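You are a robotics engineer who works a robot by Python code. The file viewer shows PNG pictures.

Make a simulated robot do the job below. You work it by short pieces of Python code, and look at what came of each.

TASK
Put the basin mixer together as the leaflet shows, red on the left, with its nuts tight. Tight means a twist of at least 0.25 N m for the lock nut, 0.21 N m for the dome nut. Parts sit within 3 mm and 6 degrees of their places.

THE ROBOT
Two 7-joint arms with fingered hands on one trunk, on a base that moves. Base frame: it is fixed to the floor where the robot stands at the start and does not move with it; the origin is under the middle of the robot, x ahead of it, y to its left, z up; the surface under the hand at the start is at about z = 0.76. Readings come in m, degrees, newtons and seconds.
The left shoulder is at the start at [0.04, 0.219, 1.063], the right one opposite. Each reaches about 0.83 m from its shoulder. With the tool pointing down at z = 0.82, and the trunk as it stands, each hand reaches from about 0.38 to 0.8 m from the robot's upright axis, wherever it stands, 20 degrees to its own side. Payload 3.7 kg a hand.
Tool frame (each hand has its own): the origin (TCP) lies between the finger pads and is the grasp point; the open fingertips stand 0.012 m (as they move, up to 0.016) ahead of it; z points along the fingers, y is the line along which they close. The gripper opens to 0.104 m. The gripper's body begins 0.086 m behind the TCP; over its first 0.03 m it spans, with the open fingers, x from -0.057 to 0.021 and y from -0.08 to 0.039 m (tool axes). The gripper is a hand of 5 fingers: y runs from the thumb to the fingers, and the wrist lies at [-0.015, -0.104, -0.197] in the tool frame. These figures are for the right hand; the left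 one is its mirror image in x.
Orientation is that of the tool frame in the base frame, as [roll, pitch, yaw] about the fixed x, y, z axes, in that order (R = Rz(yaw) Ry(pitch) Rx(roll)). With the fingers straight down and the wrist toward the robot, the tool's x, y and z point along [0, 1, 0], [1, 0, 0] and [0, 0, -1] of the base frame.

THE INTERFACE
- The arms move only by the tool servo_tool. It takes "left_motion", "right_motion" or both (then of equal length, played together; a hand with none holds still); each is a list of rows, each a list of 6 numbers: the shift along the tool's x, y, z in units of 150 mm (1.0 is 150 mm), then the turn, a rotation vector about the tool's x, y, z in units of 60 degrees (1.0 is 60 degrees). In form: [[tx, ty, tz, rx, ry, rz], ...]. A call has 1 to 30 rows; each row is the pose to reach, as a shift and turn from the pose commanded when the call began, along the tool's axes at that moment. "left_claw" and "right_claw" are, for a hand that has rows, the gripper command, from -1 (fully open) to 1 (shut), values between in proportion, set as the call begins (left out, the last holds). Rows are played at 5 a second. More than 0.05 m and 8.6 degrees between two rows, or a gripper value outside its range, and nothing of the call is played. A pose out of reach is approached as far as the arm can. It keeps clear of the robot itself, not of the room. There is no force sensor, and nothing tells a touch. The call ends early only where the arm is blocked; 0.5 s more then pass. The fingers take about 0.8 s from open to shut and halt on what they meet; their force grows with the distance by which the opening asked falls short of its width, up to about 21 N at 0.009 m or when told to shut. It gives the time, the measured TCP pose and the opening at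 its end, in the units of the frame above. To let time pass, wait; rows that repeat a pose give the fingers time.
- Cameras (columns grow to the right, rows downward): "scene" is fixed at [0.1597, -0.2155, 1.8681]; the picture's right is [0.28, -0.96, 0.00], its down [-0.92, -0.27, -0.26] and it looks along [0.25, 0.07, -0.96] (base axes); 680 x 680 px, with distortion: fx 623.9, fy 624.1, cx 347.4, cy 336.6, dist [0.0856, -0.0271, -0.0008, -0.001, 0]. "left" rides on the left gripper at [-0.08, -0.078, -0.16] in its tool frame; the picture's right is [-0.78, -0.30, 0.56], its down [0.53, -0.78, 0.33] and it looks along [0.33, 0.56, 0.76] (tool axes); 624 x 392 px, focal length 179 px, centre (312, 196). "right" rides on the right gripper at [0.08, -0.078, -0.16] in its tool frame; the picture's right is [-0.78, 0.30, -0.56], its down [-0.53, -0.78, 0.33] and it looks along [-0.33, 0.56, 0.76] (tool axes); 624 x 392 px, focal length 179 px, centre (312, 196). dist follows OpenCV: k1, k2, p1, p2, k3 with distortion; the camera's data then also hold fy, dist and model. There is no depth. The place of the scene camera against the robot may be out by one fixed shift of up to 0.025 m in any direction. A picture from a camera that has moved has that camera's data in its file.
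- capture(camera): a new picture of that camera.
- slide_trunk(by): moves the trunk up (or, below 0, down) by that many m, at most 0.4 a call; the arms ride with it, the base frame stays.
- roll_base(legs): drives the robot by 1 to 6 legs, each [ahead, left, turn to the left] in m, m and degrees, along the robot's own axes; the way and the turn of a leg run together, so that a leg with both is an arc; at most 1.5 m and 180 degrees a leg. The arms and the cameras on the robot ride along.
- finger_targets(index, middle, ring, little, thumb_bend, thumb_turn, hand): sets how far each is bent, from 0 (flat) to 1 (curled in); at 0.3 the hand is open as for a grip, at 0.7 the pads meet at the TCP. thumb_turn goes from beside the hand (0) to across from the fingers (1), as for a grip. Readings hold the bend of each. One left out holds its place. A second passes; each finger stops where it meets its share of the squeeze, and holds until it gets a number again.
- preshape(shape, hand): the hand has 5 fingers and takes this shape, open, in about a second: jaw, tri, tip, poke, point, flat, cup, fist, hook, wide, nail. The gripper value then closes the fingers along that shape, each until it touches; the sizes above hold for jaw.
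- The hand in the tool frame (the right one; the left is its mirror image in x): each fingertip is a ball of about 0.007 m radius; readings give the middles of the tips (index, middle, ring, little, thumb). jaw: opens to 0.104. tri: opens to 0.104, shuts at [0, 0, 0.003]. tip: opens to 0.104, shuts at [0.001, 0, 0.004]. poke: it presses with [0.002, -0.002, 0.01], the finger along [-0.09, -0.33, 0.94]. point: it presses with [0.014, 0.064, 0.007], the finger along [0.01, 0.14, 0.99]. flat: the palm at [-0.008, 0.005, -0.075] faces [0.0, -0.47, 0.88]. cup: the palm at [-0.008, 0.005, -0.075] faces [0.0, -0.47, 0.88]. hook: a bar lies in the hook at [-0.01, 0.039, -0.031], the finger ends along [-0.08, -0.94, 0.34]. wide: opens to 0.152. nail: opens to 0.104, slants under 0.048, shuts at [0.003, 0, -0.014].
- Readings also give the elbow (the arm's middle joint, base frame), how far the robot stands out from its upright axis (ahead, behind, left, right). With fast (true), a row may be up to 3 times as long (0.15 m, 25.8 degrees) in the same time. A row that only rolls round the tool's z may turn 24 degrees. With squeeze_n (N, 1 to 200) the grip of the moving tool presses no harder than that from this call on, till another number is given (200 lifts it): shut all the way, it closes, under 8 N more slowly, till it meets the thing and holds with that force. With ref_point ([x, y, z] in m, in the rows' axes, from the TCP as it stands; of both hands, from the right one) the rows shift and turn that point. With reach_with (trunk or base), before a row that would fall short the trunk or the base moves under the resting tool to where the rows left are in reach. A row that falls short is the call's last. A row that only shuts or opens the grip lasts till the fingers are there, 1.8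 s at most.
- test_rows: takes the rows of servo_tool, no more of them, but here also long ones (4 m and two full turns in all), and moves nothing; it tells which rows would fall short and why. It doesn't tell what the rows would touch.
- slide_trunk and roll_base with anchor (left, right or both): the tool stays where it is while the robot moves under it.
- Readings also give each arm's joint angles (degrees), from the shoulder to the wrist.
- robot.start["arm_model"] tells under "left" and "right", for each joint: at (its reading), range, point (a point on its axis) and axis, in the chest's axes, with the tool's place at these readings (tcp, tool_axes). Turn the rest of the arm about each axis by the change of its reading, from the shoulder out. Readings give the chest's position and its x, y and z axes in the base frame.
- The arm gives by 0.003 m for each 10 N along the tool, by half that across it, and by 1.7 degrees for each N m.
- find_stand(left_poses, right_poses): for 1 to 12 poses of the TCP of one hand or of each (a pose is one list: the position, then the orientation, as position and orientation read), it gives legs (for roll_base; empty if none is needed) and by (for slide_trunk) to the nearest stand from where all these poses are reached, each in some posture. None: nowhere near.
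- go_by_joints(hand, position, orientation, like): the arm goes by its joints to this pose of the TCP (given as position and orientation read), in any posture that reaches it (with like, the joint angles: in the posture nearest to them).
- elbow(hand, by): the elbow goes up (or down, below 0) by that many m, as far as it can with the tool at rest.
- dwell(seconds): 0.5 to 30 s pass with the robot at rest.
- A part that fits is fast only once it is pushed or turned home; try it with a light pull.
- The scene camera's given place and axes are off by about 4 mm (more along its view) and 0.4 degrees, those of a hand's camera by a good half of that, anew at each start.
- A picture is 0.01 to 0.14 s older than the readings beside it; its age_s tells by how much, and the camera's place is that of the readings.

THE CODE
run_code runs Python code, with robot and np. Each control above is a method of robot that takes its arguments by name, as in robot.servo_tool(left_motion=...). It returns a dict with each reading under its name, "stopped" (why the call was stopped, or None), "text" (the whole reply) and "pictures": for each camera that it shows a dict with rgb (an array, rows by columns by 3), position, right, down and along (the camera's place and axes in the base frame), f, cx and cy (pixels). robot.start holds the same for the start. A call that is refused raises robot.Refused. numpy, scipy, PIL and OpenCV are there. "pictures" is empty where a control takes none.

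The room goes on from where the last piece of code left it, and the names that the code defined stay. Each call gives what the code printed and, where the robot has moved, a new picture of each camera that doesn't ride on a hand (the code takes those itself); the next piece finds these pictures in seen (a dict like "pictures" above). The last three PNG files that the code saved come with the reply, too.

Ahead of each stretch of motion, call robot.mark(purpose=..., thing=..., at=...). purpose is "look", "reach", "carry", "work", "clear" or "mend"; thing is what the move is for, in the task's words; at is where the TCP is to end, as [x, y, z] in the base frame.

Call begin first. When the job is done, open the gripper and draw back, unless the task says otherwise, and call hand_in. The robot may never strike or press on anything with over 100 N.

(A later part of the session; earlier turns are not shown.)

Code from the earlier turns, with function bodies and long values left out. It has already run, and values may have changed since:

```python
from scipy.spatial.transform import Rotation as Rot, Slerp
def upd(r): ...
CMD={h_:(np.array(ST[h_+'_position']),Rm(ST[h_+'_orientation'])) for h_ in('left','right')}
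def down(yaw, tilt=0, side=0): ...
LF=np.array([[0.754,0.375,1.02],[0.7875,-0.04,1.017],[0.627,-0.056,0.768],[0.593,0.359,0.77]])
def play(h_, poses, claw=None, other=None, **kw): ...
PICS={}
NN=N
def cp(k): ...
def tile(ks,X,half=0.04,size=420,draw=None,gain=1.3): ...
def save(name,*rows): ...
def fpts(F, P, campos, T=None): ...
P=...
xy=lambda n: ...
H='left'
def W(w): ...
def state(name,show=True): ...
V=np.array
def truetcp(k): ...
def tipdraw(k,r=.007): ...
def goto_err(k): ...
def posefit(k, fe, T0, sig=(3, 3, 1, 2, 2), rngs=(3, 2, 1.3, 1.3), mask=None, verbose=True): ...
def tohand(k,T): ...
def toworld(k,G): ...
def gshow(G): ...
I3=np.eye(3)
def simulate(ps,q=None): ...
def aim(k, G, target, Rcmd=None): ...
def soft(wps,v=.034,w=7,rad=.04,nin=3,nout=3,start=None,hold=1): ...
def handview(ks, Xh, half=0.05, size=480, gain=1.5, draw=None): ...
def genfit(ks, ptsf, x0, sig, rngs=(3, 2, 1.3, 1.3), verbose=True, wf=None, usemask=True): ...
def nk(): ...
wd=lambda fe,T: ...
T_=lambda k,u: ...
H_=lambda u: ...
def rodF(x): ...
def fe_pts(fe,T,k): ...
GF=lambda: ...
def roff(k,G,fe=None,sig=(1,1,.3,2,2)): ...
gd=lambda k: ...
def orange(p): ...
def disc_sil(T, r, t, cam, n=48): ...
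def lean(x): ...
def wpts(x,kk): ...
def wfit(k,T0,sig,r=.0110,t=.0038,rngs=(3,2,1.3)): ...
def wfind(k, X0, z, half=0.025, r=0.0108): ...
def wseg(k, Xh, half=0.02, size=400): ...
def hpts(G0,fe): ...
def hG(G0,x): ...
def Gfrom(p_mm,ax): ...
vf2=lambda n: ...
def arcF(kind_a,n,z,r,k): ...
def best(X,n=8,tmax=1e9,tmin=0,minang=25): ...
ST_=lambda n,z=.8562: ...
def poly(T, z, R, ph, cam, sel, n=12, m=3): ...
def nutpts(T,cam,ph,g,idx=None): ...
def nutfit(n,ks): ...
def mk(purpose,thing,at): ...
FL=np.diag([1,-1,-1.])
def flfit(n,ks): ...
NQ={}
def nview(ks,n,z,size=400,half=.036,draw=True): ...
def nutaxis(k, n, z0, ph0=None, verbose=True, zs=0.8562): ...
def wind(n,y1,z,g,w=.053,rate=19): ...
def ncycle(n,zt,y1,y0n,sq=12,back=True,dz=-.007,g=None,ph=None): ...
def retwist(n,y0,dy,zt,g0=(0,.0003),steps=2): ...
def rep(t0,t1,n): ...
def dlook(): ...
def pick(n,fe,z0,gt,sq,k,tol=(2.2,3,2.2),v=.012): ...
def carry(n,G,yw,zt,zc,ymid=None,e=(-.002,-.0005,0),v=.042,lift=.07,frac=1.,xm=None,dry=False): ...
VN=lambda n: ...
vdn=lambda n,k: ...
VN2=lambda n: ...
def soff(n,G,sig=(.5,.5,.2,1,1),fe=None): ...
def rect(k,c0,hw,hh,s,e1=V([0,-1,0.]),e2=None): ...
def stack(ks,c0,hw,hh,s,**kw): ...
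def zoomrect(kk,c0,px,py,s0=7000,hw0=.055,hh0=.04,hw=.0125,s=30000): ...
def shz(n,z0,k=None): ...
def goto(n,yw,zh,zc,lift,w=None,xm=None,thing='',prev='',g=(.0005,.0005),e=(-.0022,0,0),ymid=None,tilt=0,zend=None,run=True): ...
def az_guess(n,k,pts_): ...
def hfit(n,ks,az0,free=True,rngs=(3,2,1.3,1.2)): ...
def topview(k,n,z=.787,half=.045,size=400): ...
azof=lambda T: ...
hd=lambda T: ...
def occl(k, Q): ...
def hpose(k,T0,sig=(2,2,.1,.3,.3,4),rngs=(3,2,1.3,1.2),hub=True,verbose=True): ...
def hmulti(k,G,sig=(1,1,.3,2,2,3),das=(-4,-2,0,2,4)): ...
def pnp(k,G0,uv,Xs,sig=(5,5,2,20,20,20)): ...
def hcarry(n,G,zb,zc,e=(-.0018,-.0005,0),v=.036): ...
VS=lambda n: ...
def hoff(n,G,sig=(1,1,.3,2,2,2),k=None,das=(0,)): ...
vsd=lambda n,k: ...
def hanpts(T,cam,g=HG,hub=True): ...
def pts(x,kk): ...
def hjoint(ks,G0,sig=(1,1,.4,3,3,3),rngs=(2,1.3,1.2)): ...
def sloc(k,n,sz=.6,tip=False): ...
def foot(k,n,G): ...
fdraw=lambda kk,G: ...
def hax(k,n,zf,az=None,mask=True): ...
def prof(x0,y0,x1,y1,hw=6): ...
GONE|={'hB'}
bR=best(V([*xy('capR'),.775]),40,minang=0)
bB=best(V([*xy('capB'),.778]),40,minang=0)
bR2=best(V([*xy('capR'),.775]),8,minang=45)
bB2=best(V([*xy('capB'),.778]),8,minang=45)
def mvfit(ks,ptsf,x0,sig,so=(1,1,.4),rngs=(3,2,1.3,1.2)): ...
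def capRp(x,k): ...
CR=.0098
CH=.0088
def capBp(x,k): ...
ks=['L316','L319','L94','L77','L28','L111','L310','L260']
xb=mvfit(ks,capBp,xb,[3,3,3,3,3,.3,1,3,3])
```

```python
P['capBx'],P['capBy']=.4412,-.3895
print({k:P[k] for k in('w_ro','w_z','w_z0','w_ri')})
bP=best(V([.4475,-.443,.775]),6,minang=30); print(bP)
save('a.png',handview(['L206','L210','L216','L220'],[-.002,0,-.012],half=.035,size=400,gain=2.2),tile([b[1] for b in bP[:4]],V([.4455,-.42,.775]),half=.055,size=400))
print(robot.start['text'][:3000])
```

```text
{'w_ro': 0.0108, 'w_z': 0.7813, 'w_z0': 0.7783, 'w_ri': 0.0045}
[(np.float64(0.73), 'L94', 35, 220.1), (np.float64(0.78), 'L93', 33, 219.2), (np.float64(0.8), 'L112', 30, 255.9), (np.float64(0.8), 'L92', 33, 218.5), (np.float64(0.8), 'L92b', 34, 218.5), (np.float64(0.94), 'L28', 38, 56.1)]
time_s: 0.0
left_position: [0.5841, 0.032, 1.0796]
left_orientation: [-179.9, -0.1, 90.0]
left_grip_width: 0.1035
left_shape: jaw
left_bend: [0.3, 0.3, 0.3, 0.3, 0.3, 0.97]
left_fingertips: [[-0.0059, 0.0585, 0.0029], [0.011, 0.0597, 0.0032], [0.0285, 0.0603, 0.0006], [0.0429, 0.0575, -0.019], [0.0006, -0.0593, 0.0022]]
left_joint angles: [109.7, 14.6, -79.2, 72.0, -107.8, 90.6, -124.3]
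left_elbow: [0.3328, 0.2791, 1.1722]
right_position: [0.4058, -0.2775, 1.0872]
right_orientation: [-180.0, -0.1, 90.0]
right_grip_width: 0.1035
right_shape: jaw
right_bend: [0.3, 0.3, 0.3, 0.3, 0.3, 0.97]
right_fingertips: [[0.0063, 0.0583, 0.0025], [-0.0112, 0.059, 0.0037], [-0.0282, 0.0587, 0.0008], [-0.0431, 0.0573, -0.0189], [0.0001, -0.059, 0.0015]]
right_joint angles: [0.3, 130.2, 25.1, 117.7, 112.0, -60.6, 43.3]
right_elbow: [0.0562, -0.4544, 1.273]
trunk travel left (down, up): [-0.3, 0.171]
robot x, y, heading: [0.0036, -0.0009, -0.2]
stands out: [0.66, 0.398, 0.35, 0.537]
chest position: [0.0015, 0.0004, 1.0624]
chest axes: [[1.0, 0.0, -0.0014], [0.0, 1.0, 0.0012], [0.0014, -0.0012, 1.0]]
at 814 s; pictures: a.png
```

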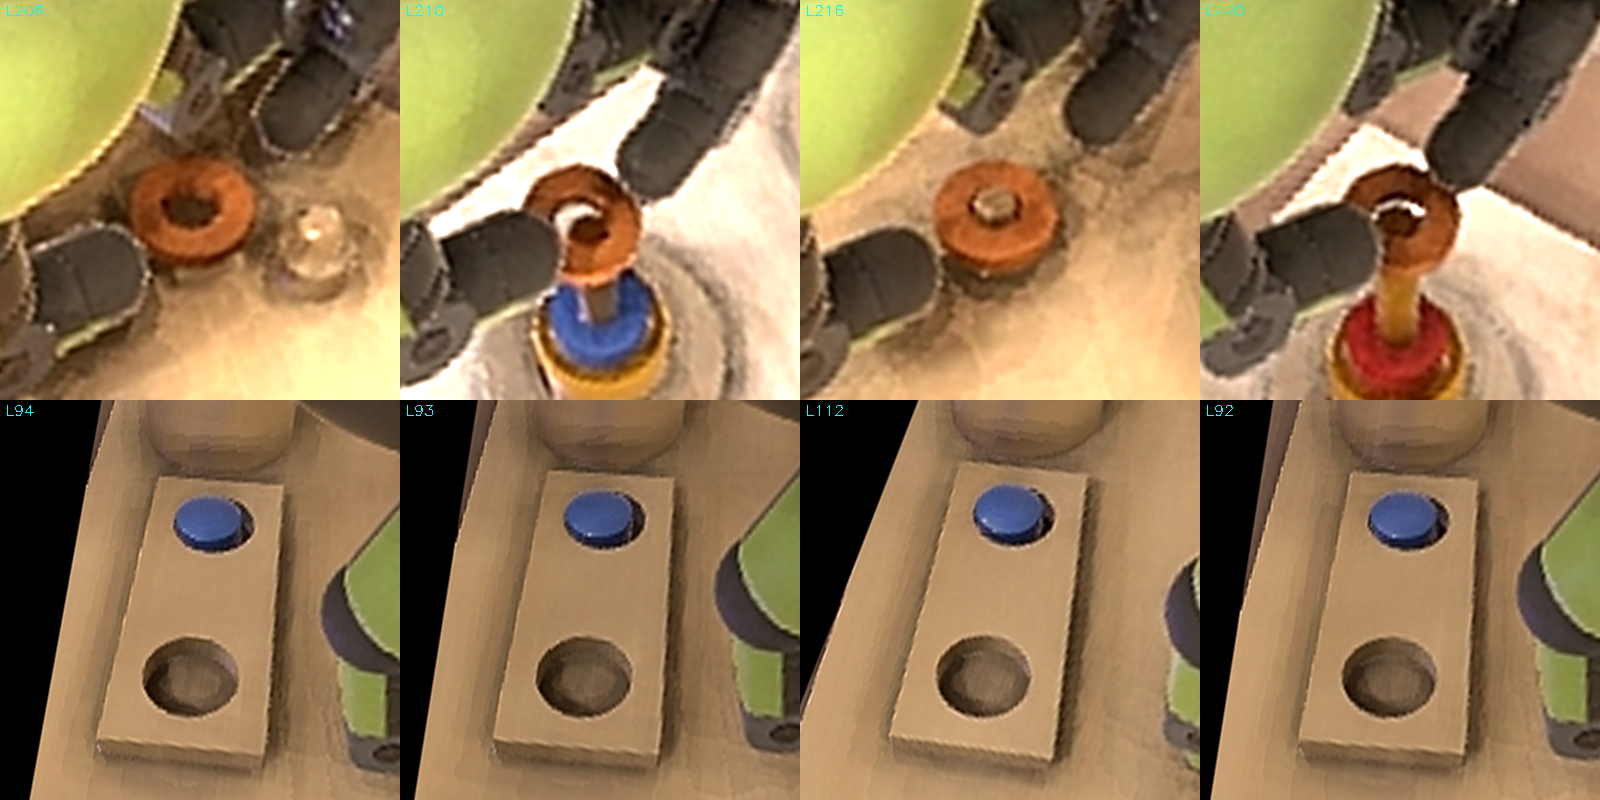

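```python
print({k:round(P[k],4) for k in('fl_ro','fl_z','o_ro','o_z','o_t','o_z0')})
for k,p in PICS.items():
    s=p.get('st',{})
    if s.get('left_shape')=='nail' and p.get('cam')=='left':
        tp,R_=truetcp(k); ti=np.array(s['left_fingertips']); w=ti@R_.T+tp
        if w[0,2]<.80: print(k,s['time_s'],'tcp',tp.round(4),'cmd z',round(p['cmd'][H][0][2],4),'err',round((tp[2]-p['cmd'][H][0][2])*1000,1),'ball z above mat',((w[[0,4],2]-.7685)*1000).round(1),'sep',round((ti[0,1]-ti[4,1])*1000,1),'w',s['left_grip_width'])
save('a.png',handview(['L55','L56','L68','L69'],[-.002,0,-.012],half=.04,size=400,gain=2.),handview(['L74','L76','L91','L92'],[-.002,0,-.012],half=.04,size=400,gain=2.),handview(['L201','L202','L207','L208'],[-.002,0,-.012],half=.04,size=400,gain=2.))
```

```text
{'fl_ro': 0.029, 'fl_z': 0.7761, 'o_ro': 0.0144, 'o_z': 0.7732, 'o_t': 0.0045, 'o_z0': 0.7687}
L8 16.1 tcp [ 0.6043 -0.3669  0.7932] cmd z 0.7923 err 0.9 ball z above mat [22.5 24.6] sep 83.8 w 0.069
L9 17.0 tcp [ 0.6049 -0.3656  0.7766] cmd z 0.7765 err 0.1 ball z above mat [10.1 11. ] sep 78.9 w 0.0635
L10 17.5 tcp [ 0.6054 -0.366   0.7739] cmd z 0.7735 err 0.4 ball z above mat [7.5 8.9] sep 78.2 w 0.0636
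L11 18.2 tcp [ 0.6051 -0.3671  0.7732] cmd z 0.7695 err 3.7 ball z above mat [6.7 8.4] sep 79.1 w 0.0637
L12 18.9 tcp [ 0.6041 -0.3666  0.77  ] cmd z 0.7695 err 0.5 ball z above mat [ 7.7 15.8] sep 68.2 w 0.0532
L14 24.8 tcp [ 0.5793 -0.3596  0.7641] cmd z 0.7585 err 5.6 ball z above mat [ 9.4 10.7] sep 40.6 w 0.0268
L15 25.9 tcp [ 0.5816 -0.3595  0.7596] cmd z 0.7585 err 1.1 ball z above mat [5.2 6.1] sep 31.8 w 0.0149
L18a 31.4 tcp [ 0.4302 -0.4329  0.7763] cmd z 0.773 err 3.3 ball z above mat [20.4 19.7] sep 22.2 w 0.0035
L31 62.0 tcp [ 0.4842 -0.4833  0.7767] cmd z 0.776 err 0.7 ball z above mat [22.7 23.2] sep 39.1 w 0.0254
L32 63.2 tcp [ 0.4838 -0.4821  0.7622] cmd z 0.7601 err 2.1 ball z above mat [8.2 9.3] sep 37.6 w 0.0241
L33 64.7 tcp [ 0.4843 -0.4819  0.7614] cmd z 0.7601 err 1.3 ball z above mat [6.  7.8] sep 23.7 w 0.0074
L35 69.1 tcp [ 0.4268 -0.4398  0.772 ] cmd z 0.7711 err 0.9 ball z above mat [18.3 16.6] sep 23.4 w 0.0077
L36 74.0 tcp [ 0.664  -0.4384  0.7757] cmd z 0.776 err -0.3 ball z above mat [20.8 22.5] sep 40.0 w 0.0241
L37 75.2 tcp [ 0.6624 -0.4389  0.7632] cmd z 0.7606 err 2.6 ball z above mat [ 8.4 10. ] sep 38.6 w 0.024
L38 76.7 tcp [ 0.6617 -0.4378  0.7618] cmd z 0.7606 err 1.1 ball z above mat [7.8 8.3] sep 24.1 w 0.0083
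L40 79.8 tcp [ 0.6577 -0.4382  0.764 ] cmd z 0.7585 err 5.5 ball z above mat [ 9.4 11.2] sep 36.9 w 0.023
L41 81.3 tcp [ 0.6585 -0.4375  0.7602] cmd z 0.7585 err 1.7 ball z above mat [5.4 6.6] sep 23.2 w 0.0087
L43 86.2 tcp [ 0.4287 -0.4403  0.779 ] cmd z 0.7786 err 0.4 ball z above mat [24.8 23.8] sep 24.7 w 0.0086
L55 127.3 tcp [ 0.4548 -0.4088  0.7713] cmd z 0.7698 err 1.5 ball z above mat [14.7 19.9] sep 40.7 w 0.025
L56 128.6 tcp [ 0.4543 -0.4087  0.7699] cmd z 0.7698 err 0.1 ball z above mat [13.7 18. ] sep 24.9 w 0.0089
L58 132.2 tcp [ 0.4298 -0.4446  0.7679] cmd z 0.7654 err 2.5 ball z above mat [14.6 12.5] sep 23.8 w 0.0081
L66 159.6 tcp [ 0.6222 -0.4612  0.7798] cmd z 0.778 err 1.8 ball z above mat [25.2 26.2] sep 54.8 w 0.0405
L67 160.7 tcp [ 0.6245 -0.4578  0.7606] cmd z 0.7582 err 2.4 ball z above mat [6.  6.9] sep 54.8 w 0.0405
L68 161.8 tcp [ 0.6246 -0.4579  0.7604] cmd z 0.7582 err 2.2 ball z above mat [4.8 7.1] sep 39.6 w 0.0238
L71 173.4 tcp [ 0.622  -0.4959  0.7758] cmd z 0.774 err 1.8 ball z above mat [20.3 22.7] sep 52.0 w 0.0373
L72a 174.4 tcp [ 0.6201 -0.4967  0.7604] cmd z 0.758 err 2.4 ball z above mat [5.  7.3] sep 52.0 w 0.0374
L73 175.5 tcp [ 0.6188 -0.4972  0.7595] cmd z 0.758 err 1.5 ball z above mat [4.9 6.7] sep 40.0 w 0.0266
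L74 176.6 tcp [ 0.6176 -0.4965  0.7802] cmd z 0.78 err 0.2 ball z above mat [26.1 26.3] sep 37.0 w 0.0238
L76 180.2 tcp [ 0.534  -0.4456  0.7828] cmd z 0.7818 err 1.0 ball z above mat [24.8 31.8] sep 37.6 w 0.0216
L77 181.3 tcp [ 0.5324 -0.4453  0.7722] cmd z 0.7713 err 0.8 ball z above mat [14.1 21.1] sep 37.6 w 0.0216
L87 210.5 tcp [ 0.6884 -0.343   0.7743] cmd z 0.774 err 0.3 ball z above mat [18.3 21. ] sep 54.3 w 0.0374
L88a 211.6 tcp [ 0.6881 -0.3386  0.7606] cmd z 0.7593 err 1.4 ball z above mat [6.4 7.3] sep 52.6 w 0.0376
L88b 212.3 tcp [ 0.6892 -0.3416  0.7618] cmd z 0.7593 err 2.6 ball z above mat [7.6 8.5] sep 52.6 w 0.0377
L88c 212.9 tcp [ 0.6894 -0.3413  0.7618] cmd z 0.7593 err 2.6 ball z above mat [7.6 8.5] sep 52.6 w 0.0377
L89 213.6 tcp [ 0.6899 -0.3404  0.7601] cmd z 0.7573 err 2.8 ball z above mat [5.9 6.7] sep 52.6 w 0.0379
L90 214.3 tcp [ 0.6907 -0.3396  0.7605] cmd z 0.7573 err 3.2 ball z above mat [6.3 6.5] sep 40.7 w 0.0278
L92 218.5 tcp [ 0.5331 -0.4477  0.7841] cmd z 0.7826 err 1.4 ball z above mat [31.  28.3] sep 38.6 w 0.0227
L92b 218.5 tcp [ 0.5331 -0.4478  0.784 ] cmd z 0.7826 err 1.4 ball z above mat [31.  28.3] sep 38.6 w 0.0227
L93 219.2 tcp [ 0.5326 -0.4438  0.7804] cmd z 0.7791 err 1.3 ball z above mat [27.4 24.7] sep 38.6 w 0.0227
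L94 220.1 tcp [ 0.5353 -0.4432  0.7711] cmd z 0.7701 err 1.0 ball z above mat [18.1 15.3] sep 38.6 w 0.023
L197 479.0 tcp [ 0.4933 -0.1354  0.7771] cmd z 0.7765 err 0.6 ball z above mat [22.2 22.9] sep 55.1 w 0.0411
L198 480.7 tcp [ 0.4706 -0.1251  0.7752] cmd z 0.7765 err -1.3 ball z above mat [20.3 21. ] sep 55.1 w 0.0411
L199 483.8 tcp [ 0.4816 -0.1259  0.7717] cmd z 0.7715 err 0.2 ball z above mat [17.3 18.4] sep 49.0 w 0.0342
L200 484.8 tcp [ 0.4826 -0.1264  0.7605] cmd z 0.7588 err 1.8 ball z above mat [6.2 7.2] sep 49.0 w 0.0345
L201 485.8 tcp [ 0.4826 -0.1261  0.7604] cmd z 0.7576 err 2.8 ball z above mat [6.2 6.7] sep 39.1 w 0.0243
L203 489.6 tcp [ 0.4858 -0.1257  0.7642] cmd z 0.7645 err -0.3 ball z above mat [ 9.6 10. ] sep 47.5 w 0.0321
L204 491.2 tcp [ 0.4843 -0.1251  0.7625] cmd z 0.7597 err 2.9 ball z above mat [ 7.9 10.3] sep 46.3 w 0.0318
L205 492.3 tcp [ 0.4819 -0.1313  0.7653] cmd z 0.7647 err 0.6 ball z above mat [10.6 11.2] sep 47.6 w 0.0327
L206 493.4 tcp [ 0.4813 -0.1362  0.7603] cmd z 0.759 err 1.2 ball z above mat [5.6 5.9] sep 47.0 w 0.0327
L207 494.1 tcp [ 0.4818 -0.1358  0.7603] cmd z 0.759 err 1.3 ball z above mat [5.6 7. ] sep 34.0 w 0.0228
L208 495.0 tcp [ 0.4812 -0.1363  0.7616] cmd z 0.7601 err 1.5 ball z above mat [6.3 8.4] sep 31.4 w 0.0151
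L215 509.3 tcp [ 0.5088 -0.1848  0.7822] cmd z 0.7825 err -0.3 ball z above mat [27.5 28.7] sep 50.0 w 0.0351
L216 510.2 tcp [ 0.5096 -0.1864  0.7696] cmd z 0.7698 err -0.2 ball z above mat [14.9 16.1] sep 50.0 w 0.0351
L217 511.9 tcp [ 0.5096 -0.1867  0.7705] cmd z 0.7698 err 0.7 ball z above mat [15.4 15.7] sep 31.0 w 0.0139
at 814 s; pictures: a.png
```

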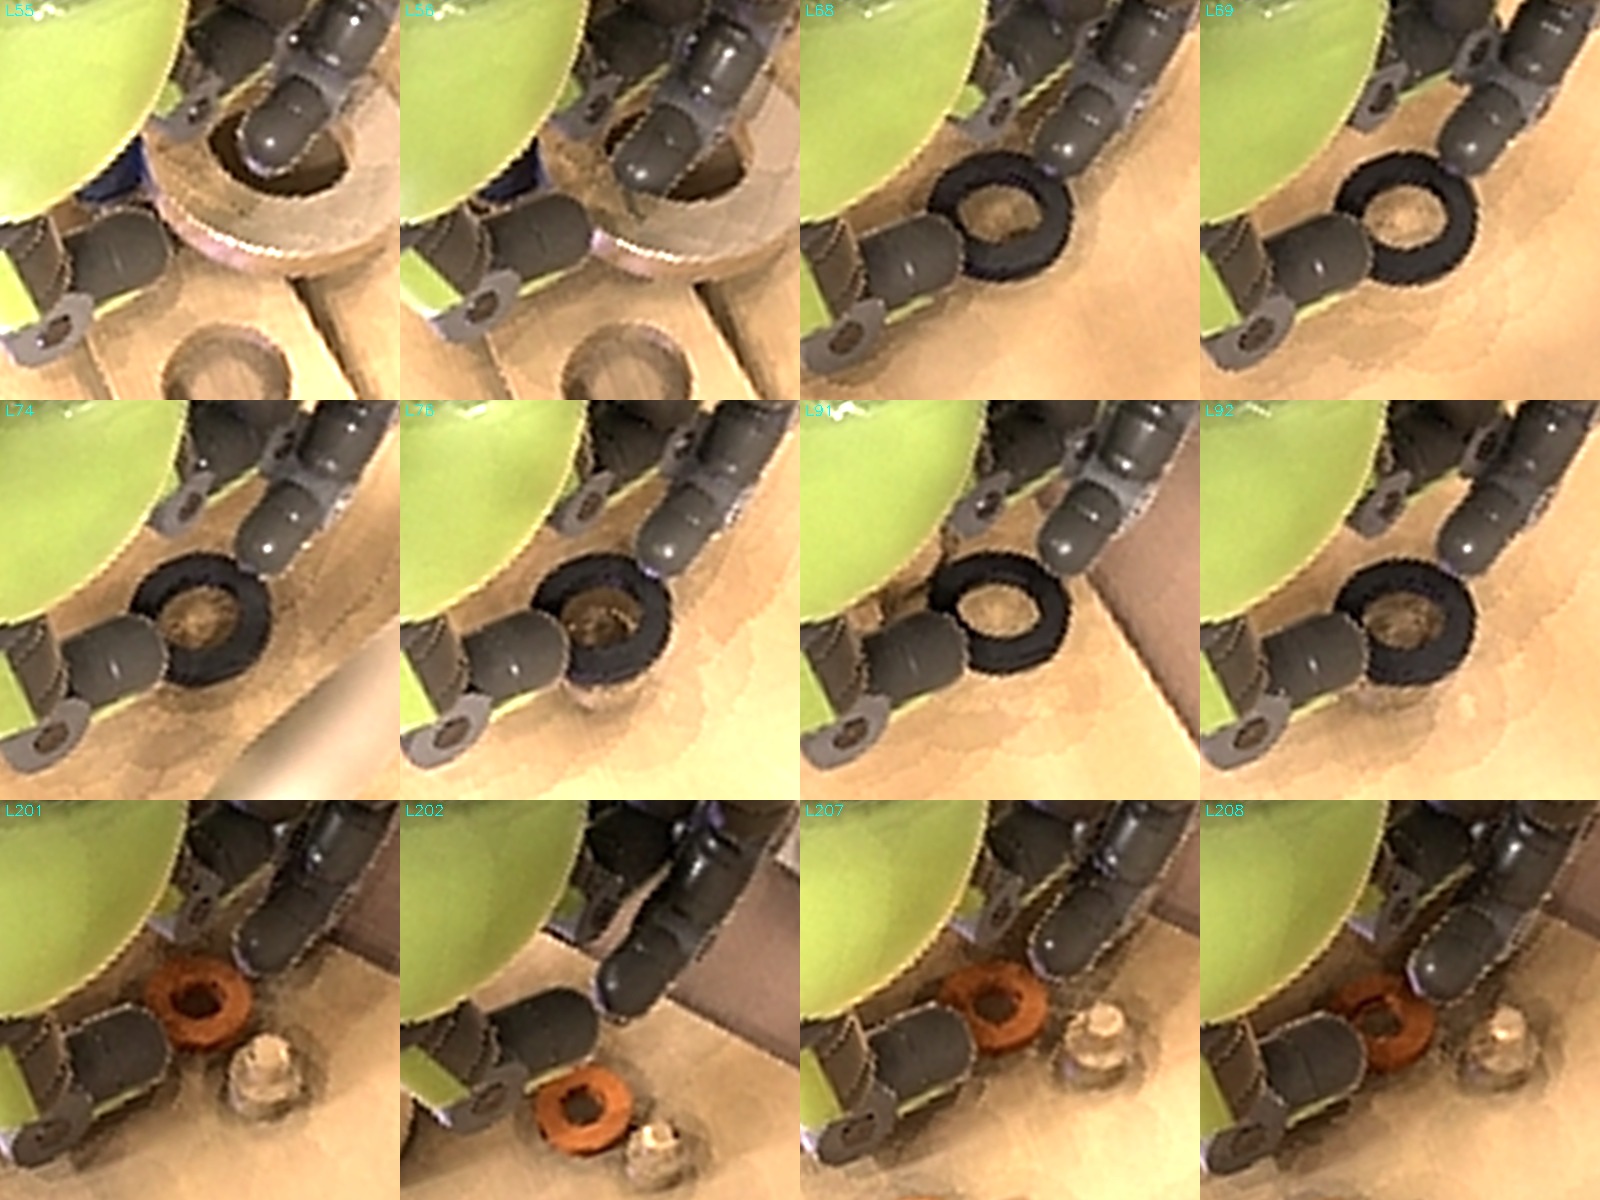

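```python
for i in list(range(320,328))+list(range(336,342)):
    k='L%d'%i; p=PICS[k]; print(k,p['st']['time_s'],'tcp z',truetcp(k)[0][2].round(4),'cmd',round(p['cmd'][H][0][2],4),'err',(goto_err(k)[0]*1000).round(1),p['st']['left_grip_width'],(np.array(p['st']['left_fingertips'])[[0,1,4]]*1000).round(1).tolist())
import os; print([f for f in os.listdir('.') if f.endswith('png')])
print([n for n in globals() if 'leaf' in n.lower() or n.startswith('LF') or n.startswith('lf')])
```

```text
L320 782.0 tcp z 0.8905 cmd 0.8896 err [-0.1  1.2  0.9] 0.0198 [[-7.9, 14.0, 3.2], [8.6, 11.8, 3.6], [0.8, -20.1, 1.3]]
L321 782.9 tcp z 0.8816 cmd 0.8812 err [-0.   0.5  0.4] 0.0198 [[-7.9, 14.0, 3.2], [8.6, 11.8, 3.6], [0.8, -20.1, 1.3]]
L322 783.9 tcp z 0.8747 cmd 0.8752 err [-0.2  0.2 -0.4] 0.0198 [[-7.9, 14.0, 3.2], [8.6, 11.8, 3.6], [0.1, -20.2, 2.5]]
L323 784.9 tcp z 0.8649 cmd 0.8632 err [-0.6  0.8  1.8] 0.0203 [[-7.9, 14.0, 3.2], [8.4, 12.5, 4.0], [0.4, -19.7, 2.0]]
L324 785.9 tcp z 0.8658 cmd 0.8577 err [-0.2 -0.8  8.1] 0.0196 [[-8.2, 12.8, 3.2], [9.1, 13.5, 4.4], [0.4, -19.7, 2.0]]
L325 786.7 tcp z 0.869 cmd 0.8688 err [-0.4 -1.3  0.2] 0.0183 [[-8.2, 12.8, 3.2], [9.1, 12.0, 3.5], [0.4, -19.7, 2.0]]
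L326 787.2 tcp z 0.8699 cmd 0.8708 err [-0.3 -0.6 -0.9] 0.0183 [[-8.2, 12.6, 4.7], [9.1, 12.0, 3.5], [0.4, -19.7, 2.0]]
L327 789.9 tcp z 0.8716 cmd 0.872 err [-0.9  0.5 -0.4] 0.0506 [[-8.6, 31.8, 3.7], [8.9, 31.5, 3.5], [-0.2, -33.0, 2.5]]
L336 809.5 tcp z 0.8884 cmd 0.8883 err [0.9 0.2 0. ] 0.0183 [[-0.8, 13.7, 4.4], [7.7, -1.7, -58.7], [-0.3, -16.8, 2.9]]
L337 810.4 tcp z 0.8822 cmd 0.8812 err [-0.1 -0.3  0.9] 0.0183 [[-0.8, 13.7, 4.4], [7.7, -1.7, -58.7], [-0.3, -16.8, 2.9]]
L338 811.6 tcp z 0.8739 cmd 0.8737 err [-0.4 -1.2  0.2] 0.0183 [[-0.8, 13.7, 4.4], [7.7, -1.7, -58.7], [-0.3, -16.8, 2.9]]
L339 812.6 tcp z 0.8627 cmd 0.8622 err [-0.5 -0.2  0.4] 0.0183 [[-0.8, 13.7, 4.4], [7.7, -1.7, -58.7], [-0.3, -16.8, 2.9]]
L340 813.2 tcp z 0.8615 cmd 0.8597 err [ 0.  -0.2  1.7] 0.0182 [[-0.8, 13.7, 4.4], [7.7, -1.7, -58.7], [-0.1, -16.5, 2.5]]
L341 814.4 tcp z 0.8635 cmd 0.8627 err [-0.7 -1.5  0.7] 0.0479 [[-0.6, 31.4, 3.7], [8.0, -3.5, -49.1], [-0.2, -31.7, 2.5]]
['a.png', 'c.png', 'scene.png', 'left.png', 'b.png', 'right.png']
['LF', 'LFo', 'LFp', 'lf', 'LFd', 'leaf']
at 814 s; pictures: none, as the robot has not moved
```

```python
print(LF)
Xl=LF[2:].mean(0) if LF[2,2]<LF[0,2] else LF[:2].mean(0)
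Xl=Xl*.8+LF.mean(0)*.2
bl=best(Xl,12,minang=0); print(bl)
save('a.png',*[np.hstack([tile([b[1]],Xl,half=.2,size=760,gain=1.3) for b in bl[i:i+2]]) for i in (0,4)])
```

```text
[[ 0.754   0.375   1.02  ]
 [ 0.7875 -0.04    1.017 ]
 [ 0.627  -0.056   0.768 ]
 [ 0.593   0.359   0.77  ]]
[(np.float64(0.41), 'L252', 18, 615.2), (np.float64(0.41), 'L257', 18, 623.2), (np.float64(0.46), 'L253', 17, 616.2), (np.float64(0.47), 'L258', 18, 624.3), (np.float64(0.51), 'L271', 36, 664.6), (np.float64(0.51), 'L277', 36, 690.4), (np.float64(0.51), 'L279', 36, 699.1), (np.float64(0.52), 'L254', 20, 617.1), (np.float64(0.52), 'L267', 36, 647.0), (np.float64(0.52), 'L269', 36, 655.7), (np.float64(0.52), 'L273', 36, 672.8), (np.float64(0.52), 'L275', 36, 681.7)]
at 814 s; pictures: a.png
```

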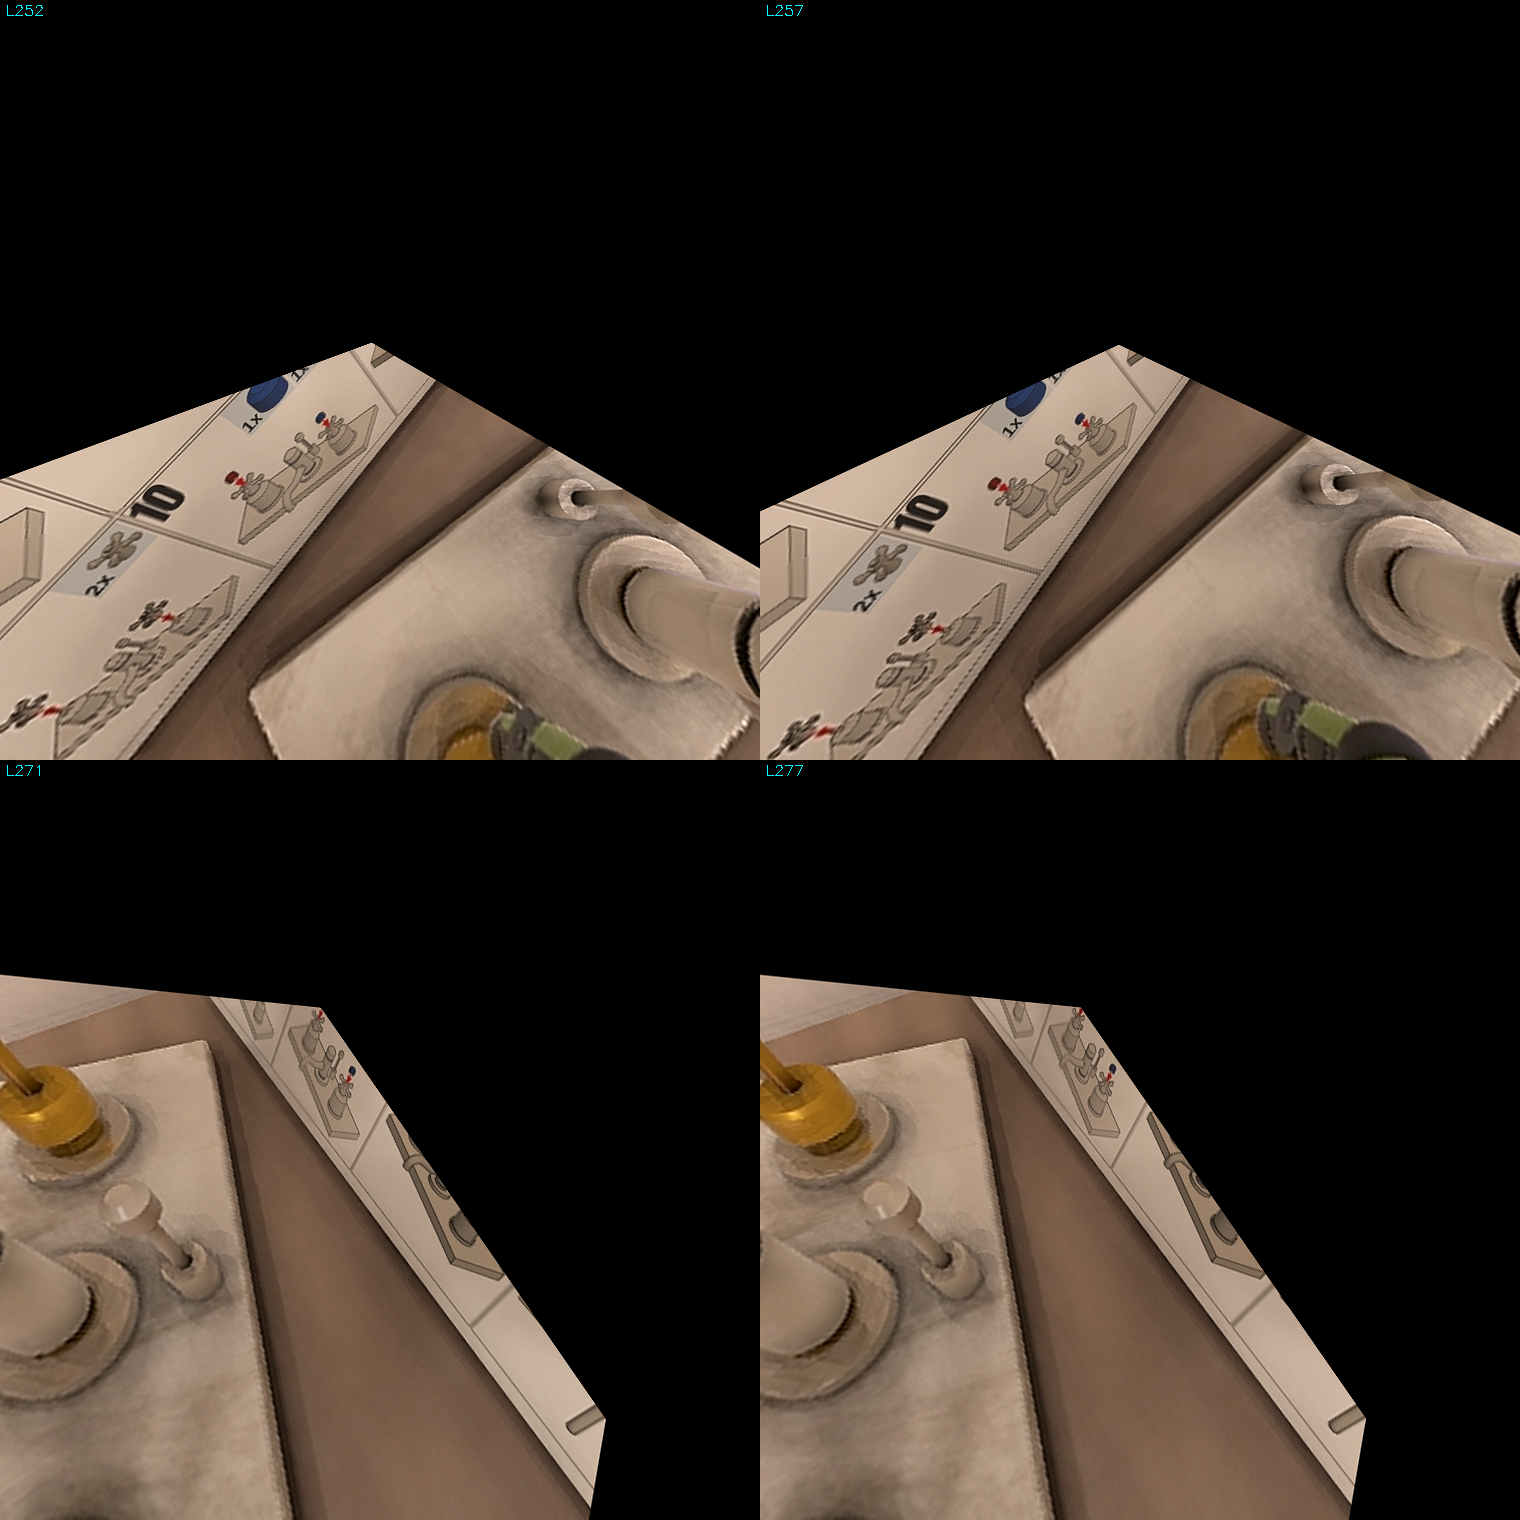

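```python
c=CMD[H]; Rb=down(34.); tg=(V([*xy('capR'),.802])-V([-.0025,0,0])-Rb@V([-.0025,-.002,0]),Rb)
d=tg[0]-c[0]; d[2]=0; u=d/np.linalg.norm(d)
ps=soft([(c[0]+[0,0,.042],Rb),(V([*(c[0]+u*.07)[:2],.905]),Rb),(tg[0]-u*.03+[0,0,.025],Rb),tg],v=.046,w=8,rad=.025,nin=2,nout=2,hold=0)
simulate(ps); print(np.array([p for p,_ in ps]).round(3).tolist())
mk('reach','red cap',[*xy('capR'),.761])
play(H,ps)
upd(robot.preshape(shape='nail',hand='left'))
CFE=[('all',0,0,0,CR)]
k1=nk(); state(k1); NN[k1]=np.zeros(6)
T=posefit(k1,CFE,(V([*xy('capR'),.7685+CH]),I3),sig=(3,3,.1,.2,.2),rngs=(4,3,2,1.3)); print(T[0]); gshow(tohand(k1,T)); print(goto_err(k1)[0])
save('a.png',tile([k1],T[0],half=.06,size=600,draw=[fe_pts(CFE,T,k1)[0]]))
```

```text
sim: rows 10 margin 12.8 elbow ymax 0.233 end q [  86.   26. -111.   83. -127.   81.  -64.] [ 0.3889 -0.0159  1.1141]
[[0.447, 0.044, 0.876], [0.453, 0.034, 0.903], [0.474, -0.006, 0.904], [0.492, -0.041, 0.895], [0.512, -0.079, 0.878], [0.531, -0.117, 0.861], [0.549, -0.15, 0.846], [0.568, -0.188, 0.829], [0.58, -0.211, 0.811], [0.585, -0.22, 0.802]]
left t 817.5 at [ 0.5818 -0.219   0.8045] err mm [-3.6  1.3  2.5] rot [-0.  -0.1  0.1] w 0.0479 elb [0.3861, -0.0156, 1.1218] q [88.3, 26.9, -112.8, 85.7, -125.4, 80.9, -62.1]
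L342 cam-tcp [ 0.5832 -0.2215  0.8032] minus cmd [-2.2 -1.2  1.2] rot [-0.14  0.04  0.08] 
  tips [[-0.1, 53.8, 3.8], [7.6, -4.4, -48.0], [-1.0, -58.3, 2.4]] [0.33, 0.93, 0.95, 0.96, 0.34, 0.97] 0.0946
 fit L342 d [ 0.71 -0.94 -0.   -0.03  0.01] sd [0.17 0.18 0.1  0.2  0.2 ] med 0.19 n 32
[ 0.5833 -0.2244  0.7773]
  in hand mm [-2.44 -1.47 25.93] axis [-0.08 -0.09]
[-0.0022 -0.0012  0.0012]
at 819 s; pictures: scene, a.png
```

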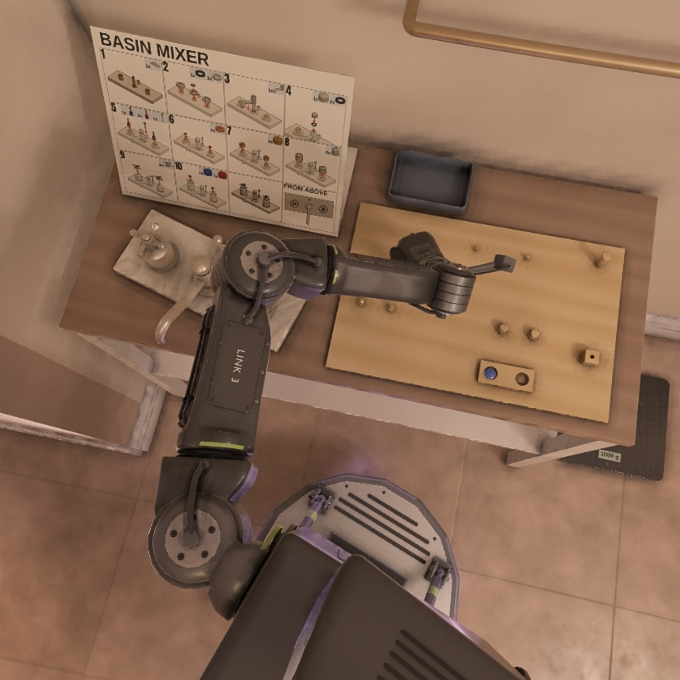

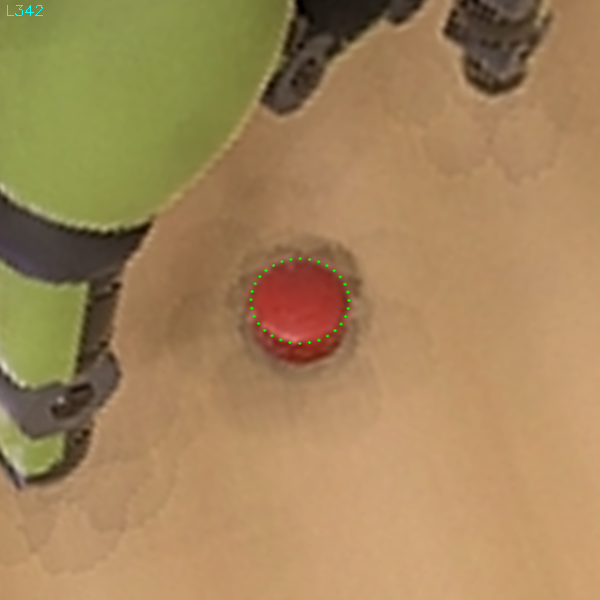

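```python
tg=aim(k1,(V([-.0025,-.0015,.7615-(.7685+CH)]),FL),T[0]); c=CMD[H]; tg=(tg[0]+[0,0,.0004],tg[1]); print(tg[0]-c[0])
ps=[(c[0]+(tg[0]-c[0])*a,c[1]) for a in (.07,.2,.38,.58,.78,.93,1)]
play(H,ps,claw=W(.032),squeeze_n=200)
k2=nk(); state(k2); NN[k2]=np.zeros(6)
T=posefit(k2,CFE,T,sig=(3,3,.1,.2,.2),rngs=(4,3,2,1.3)); print(T[0]); gshow(tohand(k2,T)); print(truetcp(k2)[0])
save('a.png',handview([k2],[0,0,-.012],.04,700,gain=1.8,draw=lambda kk: tipdraw(kk)+wd(CFE,T)(kk)))
tp=np.array(PICS[k1]['st']['left_fingertips'])
save('b.png',np.hstack([handview([k1],tp[4],.02,600,gain=2),handview([k1],tp[0],.02,600,gain=2)]))
```

```text
[-0.     -0.     -0.0413]
left t 822.6 at [ 0.5833 -0.2191  0.7621] err mm [-2.   1.3  1.4] rot [-0.  -0.1  0.1] w 0.0319 elb [0.3919, -0.0221, 1.0986] q [83.8, 25.0, -114.3, 81.3, -128.2, 77.3, -60.7]
L343 cam-tcp [ 0.5857 -0.2209  0.7625] minus cmd [ 0.4 -0.6  1.8] rot [-0.11 -0.    0.12] 
  tips [[-2.8, 21.9, -13.8], [8.8, -4.0, -47.1], [-2.4, -23.6, -15.1]] [0.7, 0.93, 0.95, 0.96, 0.5, 1.0] 0.0319
 fit L343 d [ 1.21  1.3   0.01  0.04 -0.01] sd [0.18 0.18 0.1  0.2  0.2 ] med 0.32 n 32
[ 0.5845 -0.2231  0.7773]
  in hand mm [ -1.2   -2.23 -14.81] axis [-0.1  -0.06]
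[ 0.5857 -0.2209  0.7625]
at 823 s; pictures: scene, a.png, b.png
```

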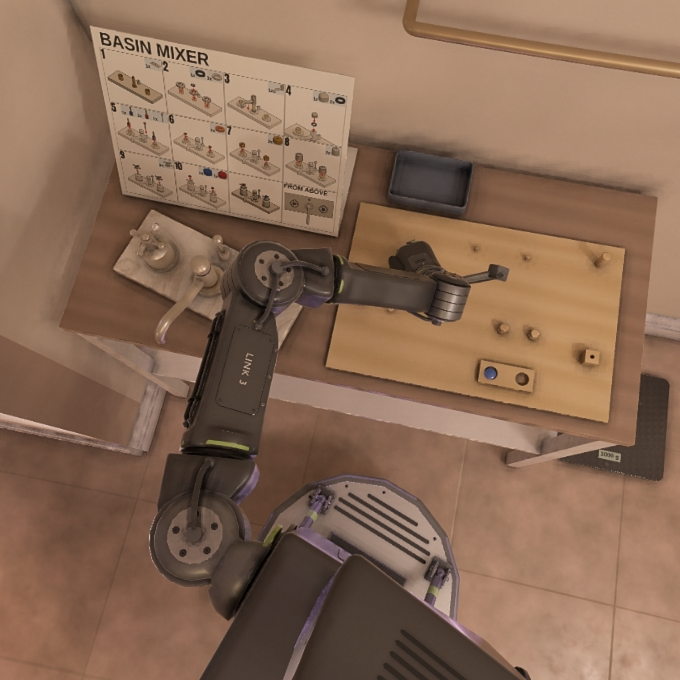

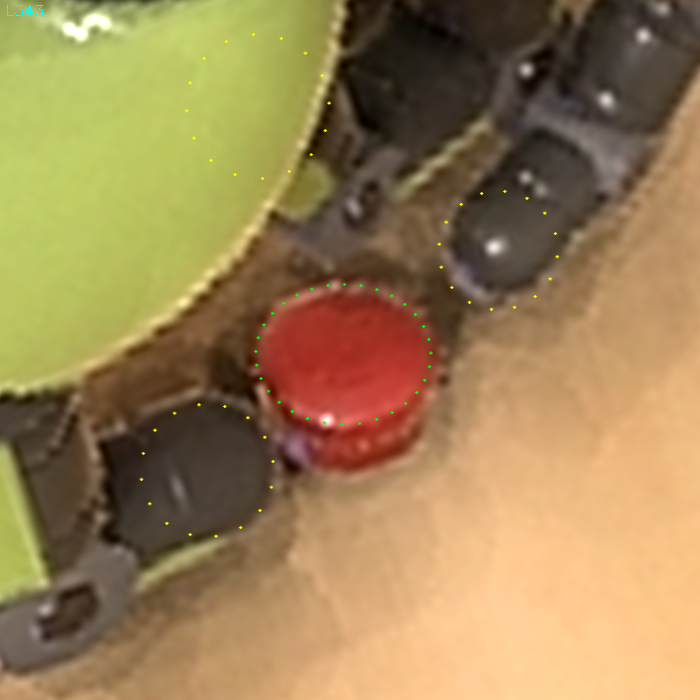

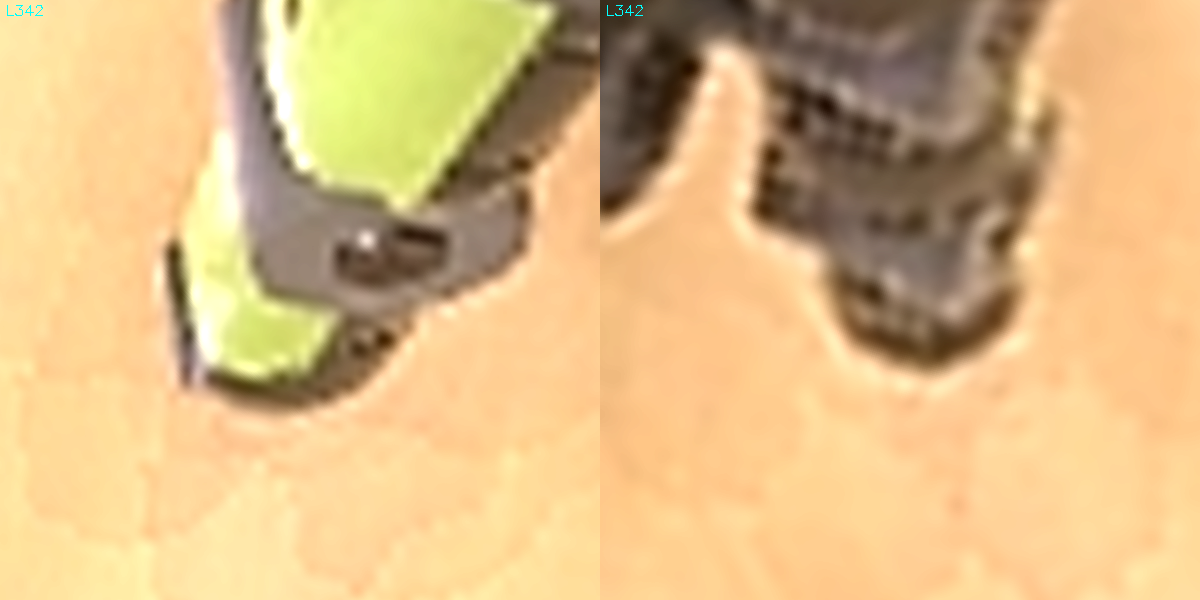

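```python
c=CMD[H]; p1=c[0]+c[1]@V([.0012,-.0007,.0011])
play(H,[(p1,c[1])])
play(H,[(p1,c[1])],claw=1,squeeze_n=5)
k3=nk(); state(k3); NN[k3]=np.zeros(6)
T=posefit(k3,CFE,T,sig=(3,3,.2,1,1),rngs=(4,3,2,1.3)); print(T[0]); GC=tohand(k3,T); gshow(GC); print(truetcp(k3)[0])
save('a.png',handview([k2,k3],[0,0,-.012],.04,600,gain=1.8,draw=lambda kk: tipdraw(kk)+wd(CFE,T)(kk)))
```

```text
left t 823.3 at [ 0.5832 -0.219   0.7615] err mm [-0.9  0.7  1.9] rot [-0.  -0.1  0.1] w 0.0319 elb [0.3852, -0.0243, 1.0967] q [83.6, 25.1, -114.4, 81.5, -128.4, 77.2, -60.5]
left t 824.0 at [ 0.5833 -0.2185  0.7616] err mm [-0.8  1.2  2. ] rot [-0.2 -0.1  0.1] w 0.0204 elb [0.3886, -0.0227, 1.0969] q [83.6, 25.1, -114.4, 81.5, -128.4, 77.3, -60.5]
L344 cam-tcp [ 0.5829 -0.2186  0.7609] minus cmd [-1.1  1.2  1.3] rot [-0.07  0.01  0.18] 
  tips [[-3.3, 14.8, -13.2], [8.8, -4.0, -47.1], [-3.5, -18.0, -14.8]] [0.73, 0.93, 0.95, 0.96, 0.5, 1.0] 0.0204
 fit L344 d [-0.48  1.75  0.03  0.6  -0.21] sd [0.17 0.21 0.2  0.82 0.94] med 0.17 n 32
[ 0.584  -0.2214  0.7773]
  in hand mm [ -2.95  -0.68 -16.47] axis [-0.44 -0.56]
[ 0.5829 -0.2186  0.7609]
at 824 s; pictures: scene, a.png
```

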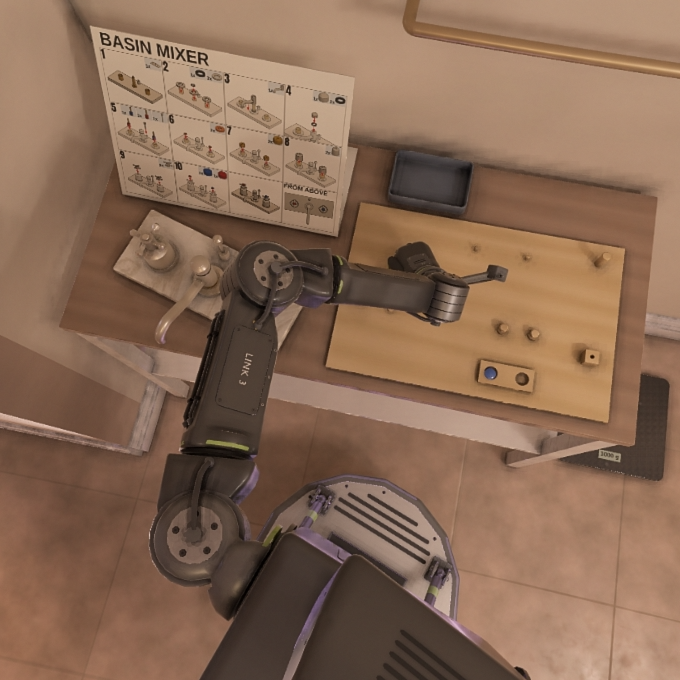

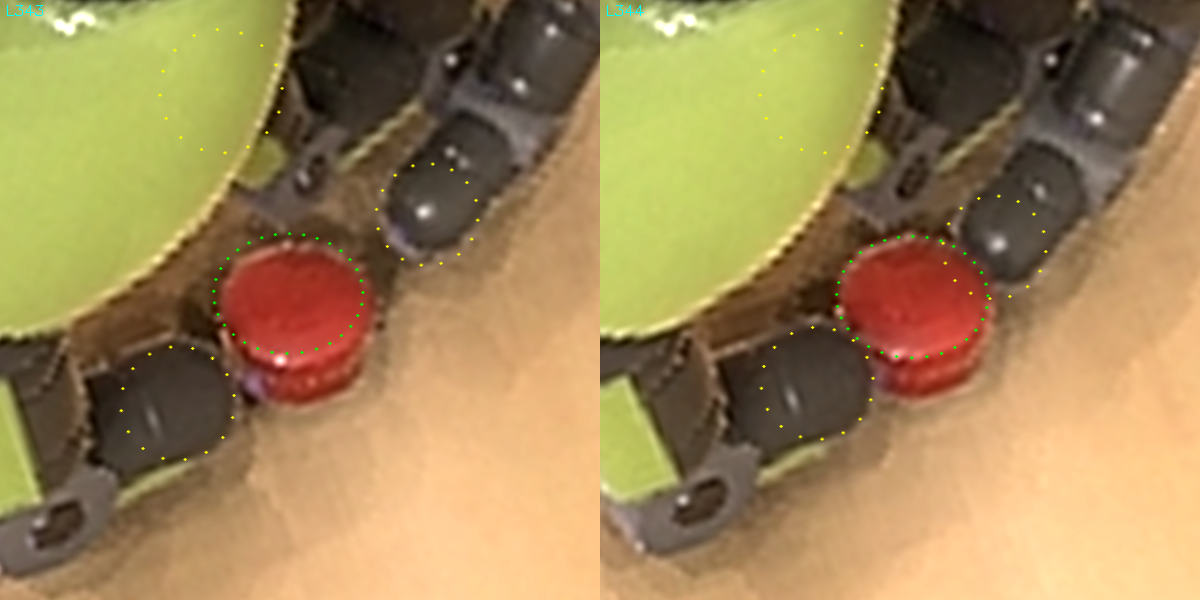

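```python
mk('carry','red cap',[*xy('vL'),.862])
c=CMD[H]
play(H,[(c[0]+V([0,0,z]),c[1]) for z in (.0012,.004,.010,.018,.027,.036)])
k4=nk(); state(k4); NN[k4]=np.zeros(6)
CFE2=[('all',0,0,0,CR),('near',0,0,-CH,.0095)]
T=posefit(k4,CFE2,toworld(k4,GC),sig=(2,2,.5,3,3),rngs=(3,2,1.3)); G4=tohand(k4,T); gshow(G4)
save('a.png',handview([k3,k4],[0,0,-.012],.04,600,gain=1.8,draw=lambda kk: tipdraw(kk)+(wd(CFE2,T)(kk) if kk==k4 else [])))
```

```text
left t 825.7 at [ 0.5826 -0.2203  0.7958] err mm [-1.5 -0.6  0.2] rot [ 0.1 -0.1  0.1] w 0.0144 elb [0.3868, -0.0179, 1.1144] q [87.4, 26.7, -113.0, 85.1, -126.1, 80.3, -61.9]
L345 cam-tcp [ 0.5836 -0.221   0.7948] minus cmd [-0.5 -1.2 -0.8] rot [-0.07 -0.02  0.16] 
  tips [[-2.5, 14.1, -13.6], [7.8, -3.6, -57.4], [-3.1, -15.9, -14.7]] [0.73, 0.99, 1.0, 1.0, 0.5, 1.0] 0.0144
 fit L345 d [ 0.84 -0.79 -0.01  1.68  1.48] sd [0.18 0.35 0.47 1.5  2.05] med 0.17 n 40
  in hand mm [ -4.07  -0.43 -16.46] axis [-2.66 -0.28]
at 826 s; pictures: scene, a.png
```

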